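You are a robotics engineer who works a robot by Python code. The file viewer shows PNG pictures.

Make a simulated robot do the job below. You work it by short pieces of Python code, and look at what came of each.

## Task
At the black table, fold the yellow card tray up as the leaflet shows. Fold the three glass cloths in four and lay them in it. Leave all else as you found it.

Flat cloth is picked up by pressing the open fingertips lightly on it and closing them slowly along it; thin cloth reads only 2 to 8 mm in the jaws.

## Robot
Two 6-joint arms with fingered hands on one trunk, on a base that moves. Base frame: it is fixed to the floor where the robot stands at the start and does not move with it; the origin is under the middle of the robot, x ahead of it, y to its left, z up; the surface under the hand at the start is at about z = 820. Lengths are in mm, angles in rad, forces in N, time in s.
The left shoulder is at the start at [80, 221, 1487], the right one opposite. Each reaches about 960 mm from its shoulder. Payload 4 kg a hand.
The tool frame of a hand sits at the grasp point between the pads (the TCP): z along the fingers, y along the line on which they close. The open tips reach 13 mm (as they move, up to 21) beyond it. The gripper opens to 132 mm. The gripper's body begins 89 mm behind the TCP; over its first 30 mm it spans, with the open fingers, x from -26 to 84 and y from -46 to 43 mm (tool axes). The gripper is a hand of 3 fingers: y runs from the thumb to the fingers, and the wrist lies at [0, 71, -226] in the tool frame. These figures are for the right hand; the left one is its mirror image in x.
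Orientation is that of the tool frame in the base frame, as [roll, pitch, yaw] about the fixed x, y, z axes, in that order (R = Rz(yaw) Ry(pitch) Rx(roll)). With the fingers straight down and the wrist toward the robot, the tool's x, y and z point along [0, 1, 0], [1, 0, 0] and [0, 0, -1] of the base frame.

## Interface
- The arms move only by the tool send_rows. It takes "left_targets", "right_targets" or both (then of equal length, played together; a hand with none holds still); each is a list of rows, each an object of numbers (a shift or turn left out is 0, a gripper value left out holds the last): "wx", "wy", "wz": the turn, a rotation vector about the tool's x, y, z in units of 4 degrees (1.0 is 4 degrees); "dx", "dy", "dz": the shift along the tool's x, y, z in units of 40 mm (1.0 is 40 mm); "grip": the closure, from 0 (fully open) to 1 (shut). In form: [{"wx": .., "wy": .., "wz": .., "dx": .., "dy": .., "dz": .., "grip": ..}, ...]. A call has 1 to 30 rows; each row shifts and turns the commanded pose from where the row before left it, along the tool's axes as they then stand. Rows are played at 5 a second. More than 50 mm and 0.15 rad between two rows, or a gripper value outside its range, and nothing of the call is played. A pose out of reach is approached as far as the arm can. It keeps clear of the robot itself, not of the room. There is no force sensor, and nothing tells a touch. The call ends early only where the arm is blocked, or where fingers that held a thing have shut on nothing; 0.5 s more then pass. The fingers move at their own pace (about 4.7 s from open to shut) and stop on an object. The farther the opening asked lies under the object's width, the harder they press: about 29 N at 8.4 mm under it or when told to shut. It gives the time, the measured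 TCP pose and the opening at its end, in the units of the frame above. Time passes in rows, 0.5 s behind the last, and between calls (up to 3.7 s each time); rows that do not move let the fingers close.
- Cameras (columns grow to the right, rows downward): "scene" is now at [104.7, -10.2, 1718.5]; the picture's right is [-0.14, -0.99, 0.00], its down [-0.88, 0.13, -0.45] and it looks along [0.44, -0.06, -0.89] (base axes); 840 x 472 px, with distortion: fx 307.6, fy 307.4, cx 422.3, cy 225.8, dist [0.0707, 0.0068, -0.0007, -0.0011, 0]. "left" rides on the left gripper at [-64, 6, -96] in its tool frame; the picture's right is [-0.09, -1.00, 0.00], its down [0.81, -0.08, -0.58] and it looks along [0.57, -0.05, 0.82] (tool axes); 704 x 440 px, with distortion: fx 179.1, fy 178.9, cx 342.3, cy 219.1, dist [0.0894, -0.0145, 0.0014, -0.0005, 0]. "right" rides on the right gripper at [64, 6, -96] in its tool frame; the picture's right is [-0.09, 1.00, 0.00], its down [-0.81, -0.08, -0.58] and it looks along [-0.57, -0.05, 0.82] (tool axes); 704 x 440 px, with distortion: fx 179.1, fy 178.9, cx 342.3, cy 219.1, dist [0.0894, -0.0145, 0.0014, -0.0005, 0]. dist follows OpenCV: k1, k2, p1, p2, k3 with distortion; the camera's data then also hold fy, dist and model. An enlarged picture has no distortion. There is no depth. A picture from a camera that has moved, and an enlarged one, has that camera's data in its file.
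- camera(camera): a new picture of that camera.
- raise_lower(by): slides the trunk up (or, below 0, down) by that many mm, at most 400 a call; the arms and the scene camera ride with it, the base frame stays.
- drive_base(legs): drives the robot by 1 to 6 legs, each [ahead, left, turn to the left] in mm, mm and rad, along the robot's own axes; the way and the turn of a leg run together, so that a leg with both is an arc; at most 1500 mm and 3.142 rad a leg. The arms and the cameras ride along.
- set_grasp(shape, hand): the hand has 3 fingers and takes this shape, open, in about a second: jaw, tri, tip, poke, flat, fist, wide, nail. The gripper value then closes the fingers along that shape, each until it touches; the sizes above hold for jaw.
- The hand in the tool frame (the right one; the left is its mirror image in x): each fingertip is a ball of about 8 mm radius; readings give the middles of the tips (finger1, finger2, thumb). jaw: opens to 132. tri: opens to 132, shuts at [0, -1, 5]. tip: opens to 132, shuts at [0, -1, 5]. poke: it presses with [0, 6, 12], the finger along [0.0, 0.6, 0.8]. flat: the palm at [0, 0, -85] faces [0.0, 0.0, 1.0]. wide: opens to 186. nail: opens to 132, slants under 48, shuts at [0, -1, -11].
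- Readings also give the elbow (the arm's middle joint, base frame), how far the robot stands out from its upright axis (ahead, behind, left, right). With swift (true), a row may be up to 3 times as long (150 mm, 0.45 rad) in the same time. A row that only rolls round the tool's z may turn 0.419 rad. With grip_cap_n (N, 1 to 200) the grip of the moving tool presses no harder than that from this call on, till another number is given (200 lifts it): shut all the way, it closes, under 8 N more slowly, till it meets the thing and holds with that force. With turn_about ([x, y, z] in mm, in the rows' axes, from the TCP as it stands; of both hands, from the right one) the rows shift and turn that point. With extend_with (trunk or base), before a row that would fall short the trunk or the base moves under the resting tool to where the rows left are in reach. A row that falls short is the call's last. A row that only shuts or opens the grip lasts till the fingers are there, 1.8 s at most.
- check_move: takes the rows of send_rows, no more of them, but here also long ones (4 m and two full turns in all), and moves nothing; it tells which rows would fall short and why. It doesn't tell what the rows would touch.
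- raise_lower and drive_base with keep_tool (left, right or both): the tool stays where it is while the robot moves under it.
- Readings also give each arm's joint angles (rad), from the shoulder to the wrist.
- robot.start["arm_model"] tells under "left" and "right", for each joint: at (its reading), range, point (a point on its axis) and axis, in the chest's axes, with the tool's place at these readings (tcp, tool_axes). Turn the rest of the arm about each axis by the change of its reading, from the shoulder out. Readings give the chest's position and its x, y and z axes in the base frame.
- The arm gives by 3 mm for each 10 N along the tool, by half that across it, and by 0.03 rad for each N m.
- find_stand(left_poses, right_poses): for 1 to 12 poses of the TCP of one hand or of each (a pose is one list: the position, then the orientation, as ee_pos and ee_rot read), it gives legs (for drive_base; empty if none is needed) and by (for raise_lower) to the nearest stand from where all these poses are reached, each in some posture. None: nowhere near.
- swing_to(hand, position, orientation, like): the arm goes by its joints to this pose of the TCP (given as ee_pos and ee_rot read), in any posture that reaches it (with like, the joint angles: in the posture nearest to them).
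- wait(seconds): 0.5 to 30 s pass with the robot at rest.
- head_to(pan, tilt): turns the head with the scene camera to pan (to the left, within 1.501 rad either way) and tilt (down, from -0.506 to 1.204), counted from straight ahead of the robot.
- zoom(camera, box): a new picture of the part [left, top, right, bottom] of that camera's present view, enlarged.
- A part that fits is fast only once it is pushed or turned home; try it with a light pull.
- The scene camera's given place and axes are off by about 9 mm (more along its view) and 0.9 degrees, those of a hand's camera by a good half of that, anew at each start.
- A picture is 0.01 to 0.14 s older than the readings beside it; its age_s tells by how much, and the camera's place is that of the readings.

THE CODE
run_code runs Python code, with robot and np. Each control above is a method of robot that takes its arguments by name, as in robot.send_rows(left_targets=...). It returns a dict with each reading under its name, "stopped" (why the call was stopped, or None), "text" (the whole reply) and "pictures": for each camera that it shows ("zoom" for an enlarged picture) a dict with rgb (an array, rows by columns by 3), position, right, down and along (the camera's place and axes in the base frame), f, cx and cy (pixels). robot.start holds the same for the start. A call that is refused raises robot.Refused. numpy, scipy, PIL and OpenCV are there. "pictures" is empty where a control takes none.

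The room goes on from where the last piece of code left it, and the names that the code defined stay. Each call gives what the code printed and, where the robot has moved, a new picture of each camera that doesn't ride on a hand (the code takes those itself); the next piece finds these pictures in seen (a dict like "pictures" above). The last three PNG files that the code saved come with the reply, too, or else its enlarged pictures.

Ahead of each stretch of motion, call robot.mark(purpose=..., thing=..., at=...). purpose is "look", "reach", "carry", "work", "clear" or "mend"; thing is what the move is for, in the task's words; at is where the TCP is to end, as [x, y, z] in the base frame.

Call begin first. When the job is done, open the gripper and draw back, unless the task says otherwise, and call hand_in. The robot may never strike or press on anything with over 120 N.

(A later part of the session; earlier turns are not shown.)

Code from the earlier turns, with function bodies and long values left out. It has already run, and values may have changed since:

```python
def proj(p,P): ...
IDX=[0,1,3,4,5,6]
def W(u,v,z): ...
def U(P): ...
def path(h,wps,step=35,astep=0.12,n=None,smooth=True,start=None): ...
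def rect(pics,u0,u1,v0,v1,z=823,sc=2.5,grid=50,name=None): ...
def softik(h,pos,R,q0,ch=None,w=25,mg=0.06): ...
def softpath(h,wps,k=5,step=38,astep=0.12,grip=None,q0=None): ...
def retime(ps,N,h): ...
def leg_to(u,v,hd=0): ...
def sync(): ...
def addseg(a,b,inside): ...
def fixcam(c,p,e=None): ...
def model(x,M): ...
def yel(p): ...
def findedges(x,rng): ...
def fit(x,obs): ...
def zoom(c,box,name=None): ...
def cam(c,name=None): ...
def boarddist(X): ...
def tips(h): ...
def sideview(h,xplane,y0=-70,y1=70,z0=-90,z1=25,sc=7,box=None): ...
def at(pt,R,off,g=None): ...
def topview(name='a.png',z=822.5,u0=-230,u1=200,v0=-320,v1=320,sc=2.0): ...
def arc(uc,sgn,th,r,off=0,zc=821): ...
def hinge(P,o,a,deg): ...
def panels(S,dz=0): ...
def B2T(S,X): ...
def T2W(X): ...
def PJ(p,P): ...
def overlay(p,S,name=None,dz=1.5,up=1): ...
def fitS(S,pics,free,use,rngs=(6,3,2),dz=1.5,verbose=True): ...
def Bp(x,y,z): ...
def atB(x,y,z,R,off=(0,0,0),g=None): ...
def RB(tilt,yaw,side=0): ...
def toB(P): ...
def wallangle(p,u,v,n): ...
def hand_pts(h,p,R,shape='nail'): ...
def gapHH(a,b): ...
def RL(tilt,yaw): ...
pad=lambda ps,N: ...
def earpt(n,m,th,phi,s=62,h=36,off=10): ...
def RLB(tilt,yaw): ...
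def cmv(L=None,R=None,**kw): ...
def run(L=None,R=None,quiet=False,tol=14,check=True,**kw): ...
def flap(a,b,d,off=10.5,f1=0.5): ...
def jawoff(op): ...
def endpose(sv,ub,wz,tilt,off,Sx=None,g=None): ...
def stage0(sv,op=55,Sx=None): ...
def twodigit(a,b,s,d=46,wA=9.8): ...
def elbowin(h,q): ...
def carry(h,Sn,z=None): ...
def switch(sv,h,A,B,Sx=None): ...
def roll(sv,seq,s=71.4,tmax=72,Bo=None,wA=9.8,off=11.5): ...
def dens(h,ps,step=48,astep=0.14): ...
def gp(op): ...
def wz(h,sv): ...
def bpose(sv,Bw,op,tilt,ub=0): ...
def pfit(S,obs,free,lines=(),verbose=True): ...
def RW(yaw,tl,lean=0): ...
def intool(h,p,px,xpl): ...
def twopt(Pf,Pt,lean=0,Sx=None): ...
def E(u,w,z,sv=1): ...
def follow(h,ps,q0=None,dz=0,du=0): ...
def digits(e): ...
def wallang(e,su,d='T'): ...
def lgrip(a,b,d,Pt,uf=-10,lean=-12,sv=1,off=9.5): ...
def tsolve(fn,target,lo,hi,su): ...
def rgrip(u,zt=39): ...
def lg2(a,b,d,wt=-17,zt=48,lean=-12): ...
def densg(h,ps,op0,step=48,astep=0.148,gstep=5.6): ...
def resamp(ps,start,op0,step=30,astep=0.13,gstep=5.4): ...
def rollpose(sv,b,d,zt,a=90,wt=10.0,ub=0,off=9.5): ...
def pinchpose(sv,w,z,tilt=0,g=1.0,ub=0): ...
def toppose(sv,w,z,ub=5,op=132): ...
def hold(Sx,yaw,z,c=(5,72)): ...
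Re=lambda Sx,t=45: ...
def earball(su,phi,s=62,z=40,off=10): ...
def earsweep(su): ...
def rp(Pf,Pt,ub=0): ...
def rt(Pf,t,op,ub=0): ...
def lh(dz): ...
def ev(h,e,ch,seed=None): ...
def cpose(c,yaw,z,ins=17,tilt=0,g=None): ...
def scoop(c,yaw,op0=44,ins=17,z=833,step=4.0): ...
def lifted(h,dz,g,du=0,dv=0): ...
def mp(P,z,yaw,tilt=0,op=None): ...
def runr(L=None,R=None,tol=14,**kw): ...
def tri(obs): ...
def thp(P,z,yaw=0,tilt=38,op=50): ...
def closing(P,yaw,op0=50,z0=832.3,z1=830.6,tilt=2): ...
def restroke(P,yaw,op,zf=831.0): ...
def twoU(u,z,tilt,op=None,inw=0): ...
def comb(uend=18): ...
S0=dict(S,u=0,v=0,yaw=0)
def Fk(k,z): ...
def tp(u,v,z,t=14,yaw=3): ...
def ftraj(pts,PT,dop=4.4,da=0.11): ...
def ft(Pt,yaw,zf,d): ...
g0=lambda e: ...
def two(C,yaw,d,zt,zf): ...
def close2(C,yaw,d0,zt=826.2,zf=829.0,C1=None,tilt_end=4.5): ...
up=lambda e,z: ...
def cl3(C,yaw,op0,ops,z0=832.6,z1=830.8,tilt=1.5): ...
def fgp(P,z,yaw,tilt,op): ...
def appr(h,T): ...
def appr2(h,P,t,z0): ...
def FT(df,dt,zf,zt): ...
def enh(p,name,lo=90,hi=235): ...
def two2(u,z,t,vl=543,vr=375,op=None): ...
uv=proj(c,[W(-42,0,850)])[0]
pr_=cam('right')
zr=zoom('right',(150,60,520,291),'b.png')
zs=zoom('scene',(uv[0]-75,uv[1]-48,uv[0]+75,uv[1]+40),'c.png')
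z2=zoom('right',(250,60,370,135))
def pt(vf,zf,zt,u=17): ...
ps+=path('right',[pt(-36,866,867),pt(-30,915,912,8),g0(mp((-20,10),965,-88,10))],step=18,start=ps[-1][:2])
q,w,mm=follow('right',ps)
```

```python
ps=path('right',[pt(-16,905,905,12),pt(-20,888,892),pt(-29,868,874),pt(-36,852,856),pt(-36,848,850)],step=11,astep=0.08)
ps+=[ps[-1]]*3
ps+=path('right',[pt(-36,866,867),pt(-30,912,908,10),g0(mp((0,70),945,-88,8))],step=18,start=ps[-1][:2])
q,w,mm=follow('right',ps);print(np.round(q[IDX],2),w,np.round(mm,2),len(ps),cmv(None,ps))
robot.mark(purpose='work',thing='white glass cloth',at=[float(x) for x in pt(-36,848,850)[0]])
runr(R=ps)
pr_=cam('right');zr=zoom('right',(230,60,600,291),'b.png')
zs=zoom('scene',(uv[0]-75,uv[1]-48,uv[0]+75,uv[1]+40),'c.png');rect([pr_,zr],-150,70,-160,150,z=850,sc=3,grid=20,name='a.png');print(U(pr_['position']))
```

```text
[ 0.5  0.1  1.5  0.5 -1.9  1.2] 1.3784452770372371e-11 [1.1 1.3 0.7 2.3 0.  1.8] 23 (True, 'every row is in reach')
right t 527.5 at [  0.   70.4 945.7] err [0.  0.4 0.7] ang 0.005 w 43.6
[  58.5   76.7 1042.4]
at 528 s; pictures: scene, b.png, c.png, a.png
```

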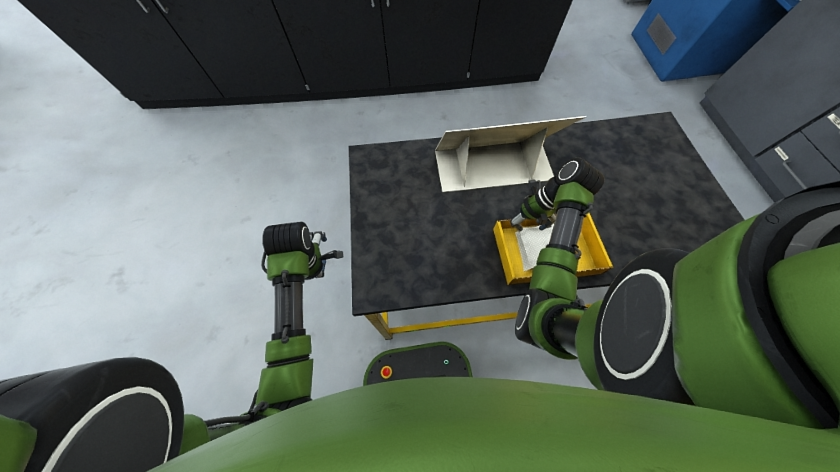

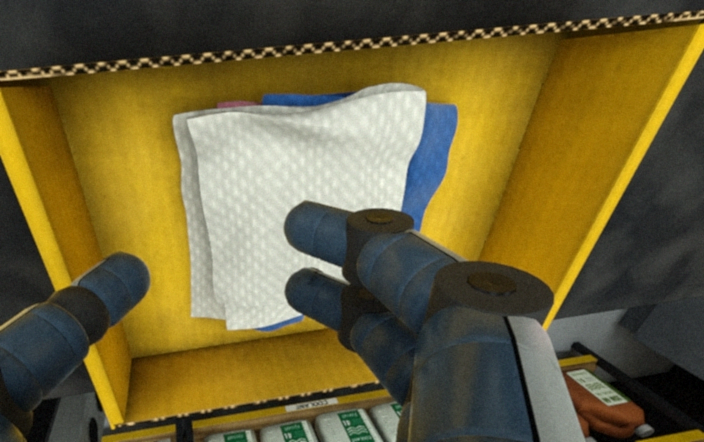

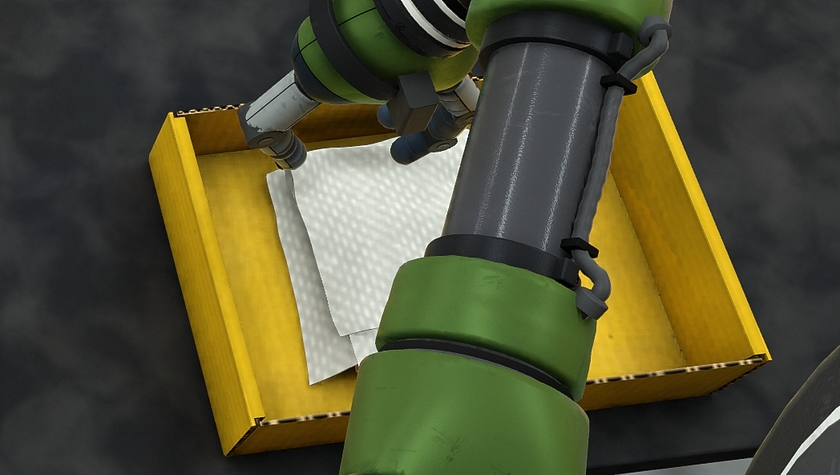

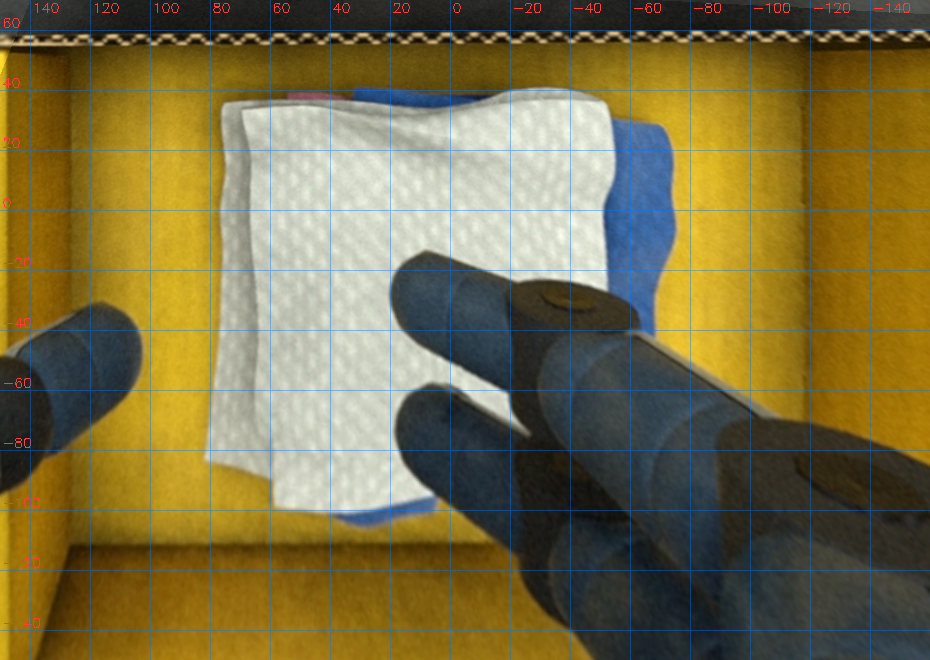

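```python
pr=path('right',[mp((-20,170),975,-60,22,132),mp((-110,270),1000,-15,45,132)],step=24,astep=0.09)
pl=path('left',[mp((-110,680),1000,0,45,132)],n=len(pr))
for h,ps in(('left',pl),('right',pr)):
    q,w,mm=follow(h,ps);print(np.round(q[IDX],2),round(w,2),np.round(mm,2))
print(len(pr),cmv(pl,pr))
robot.mark(purpose='clear',thing='yellow card tray',at=[float(x) for x in pr[-1][0]])
runr(L=pl,R=pr)
c=cam('scene');uv=proj(c,[W(-42,0,850)])[0]
zs=zoom('scene',(uv[0]-75,uv[1]-48,uv[0]+75,uv[1]+40),'c.png');zoom('scene',(330,95,760,335),'b.png');topview('a.png',850,-190,110,-200,200,2.4);
```

```text
[-0.  -0.6  2.3 -0.  -1.6  0. ] 0.0 [1.8 0.6 0.3 2.9 0.2 3. ]
[-0.3 -0.6  2.3 -0.1 -1.6  0.6] 0.0 [1.4 0.6 0.3 2.4 0.  1.9]
16 (True, 'every row is in reach')
left t 531.8 at [-112.5  680.  1000.1] err [-2.5  0.   0.1] ang 0.003 w 132.0
right t 531.8 at [-111.1  270.4 1001. ] err [-1.1  0.4  1. ] ang 0.005 w 131.1
at 532 s; pictures: scene, c.png, b.png, a.png
```

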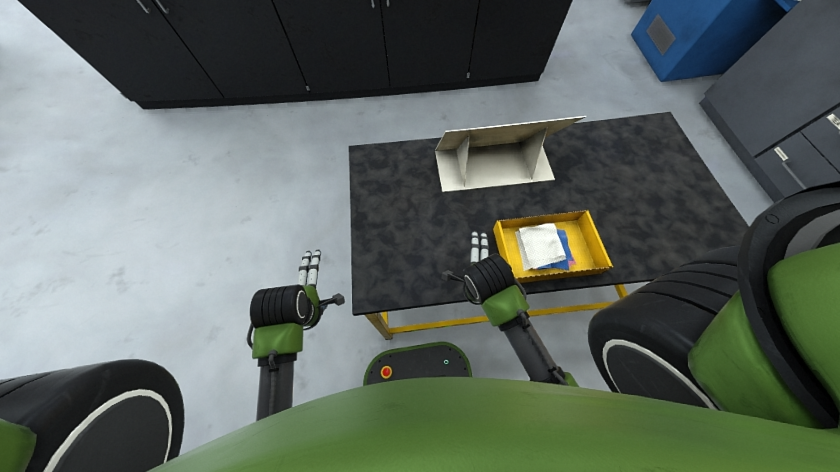

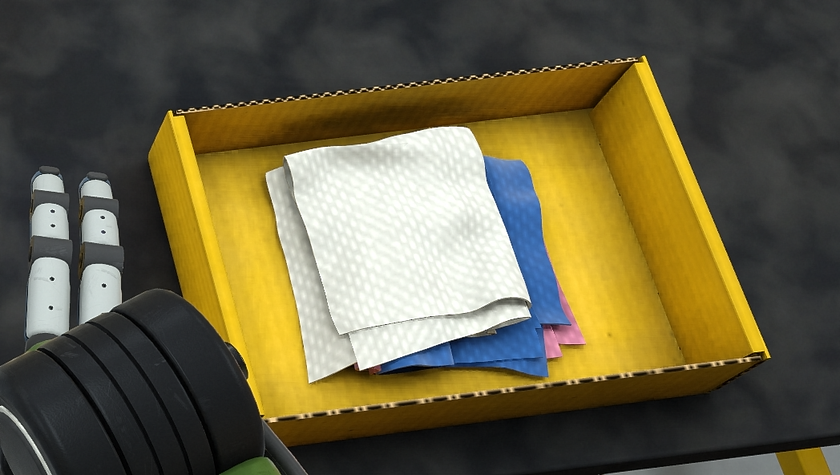

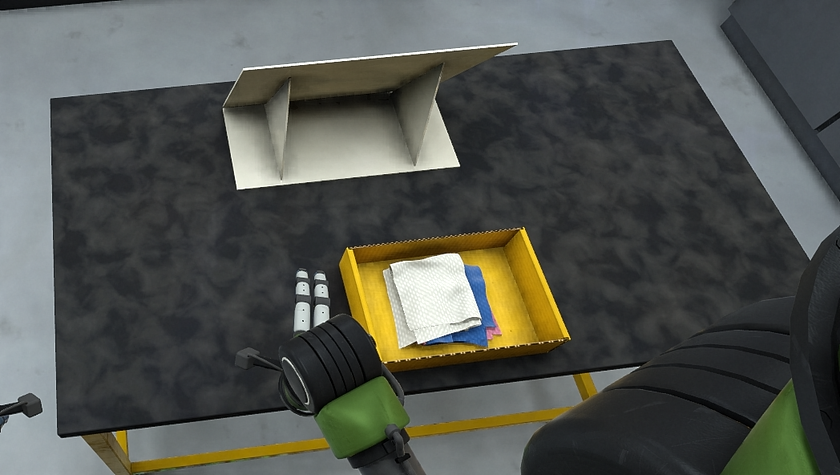

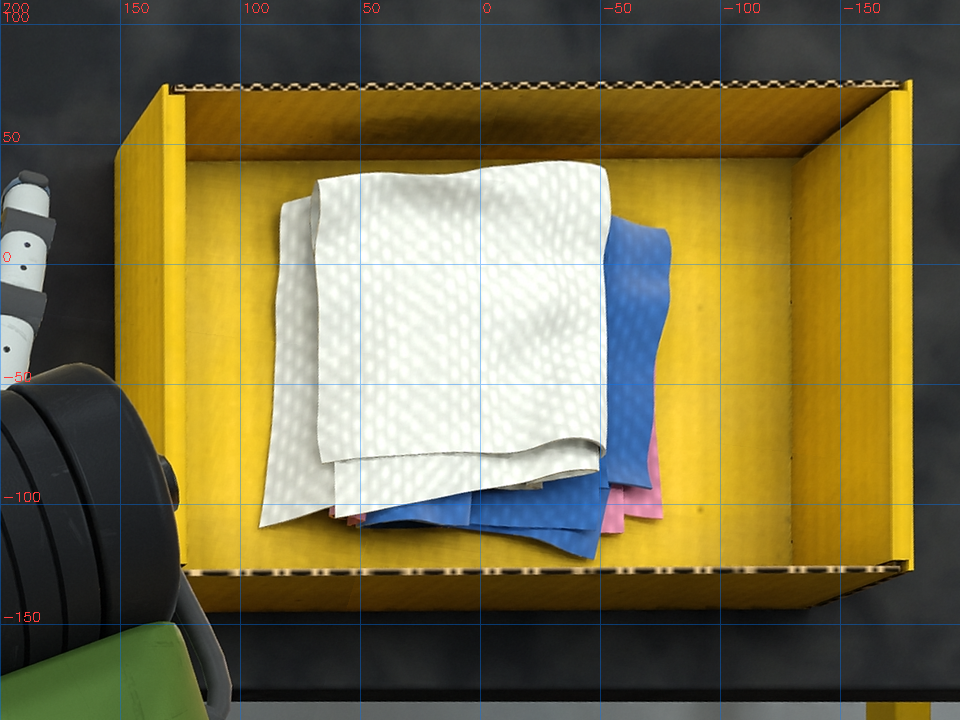

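```python
uv=proj(c,[W(-100,5,840)])[0];z=zoom('scene',(uv[0]-34,uv[1]-19,uv[0]+34,uv[1]+19));enh(z,'a.png',0,255)
cam('right','b.png')
uv=proj(c,[W(-40,-140,850)])[0];z=zoom('scene',(uv[0]-55,uv[1]-34,uv[0]+55,uv[1]+34),'c.png')
```

```text
at 532 s; pictures: a.png, b.png, c.png
```

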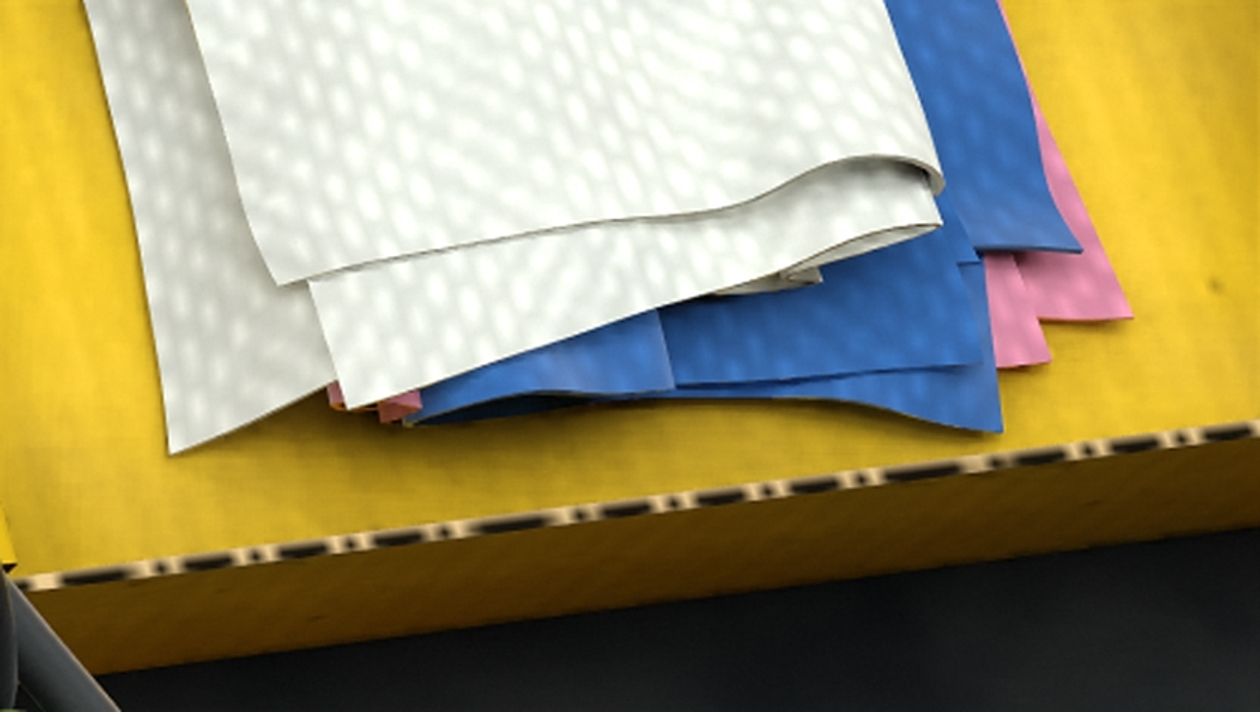

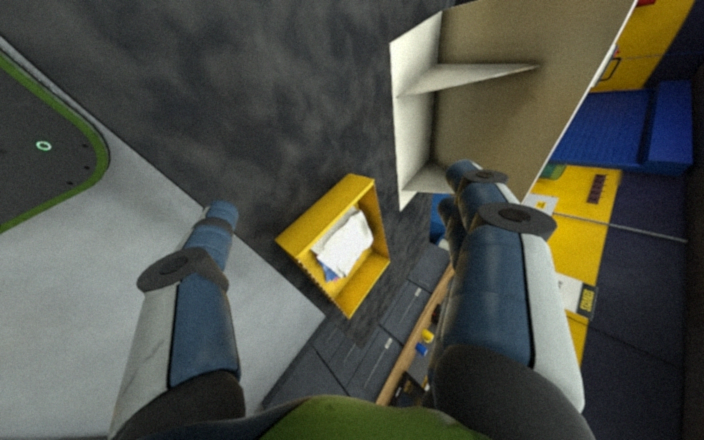

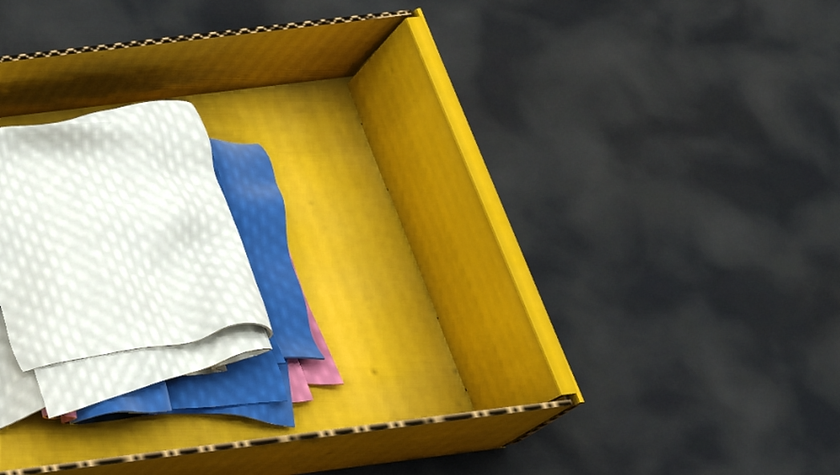

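Request:
hand_in()

```text
Handed in.
```

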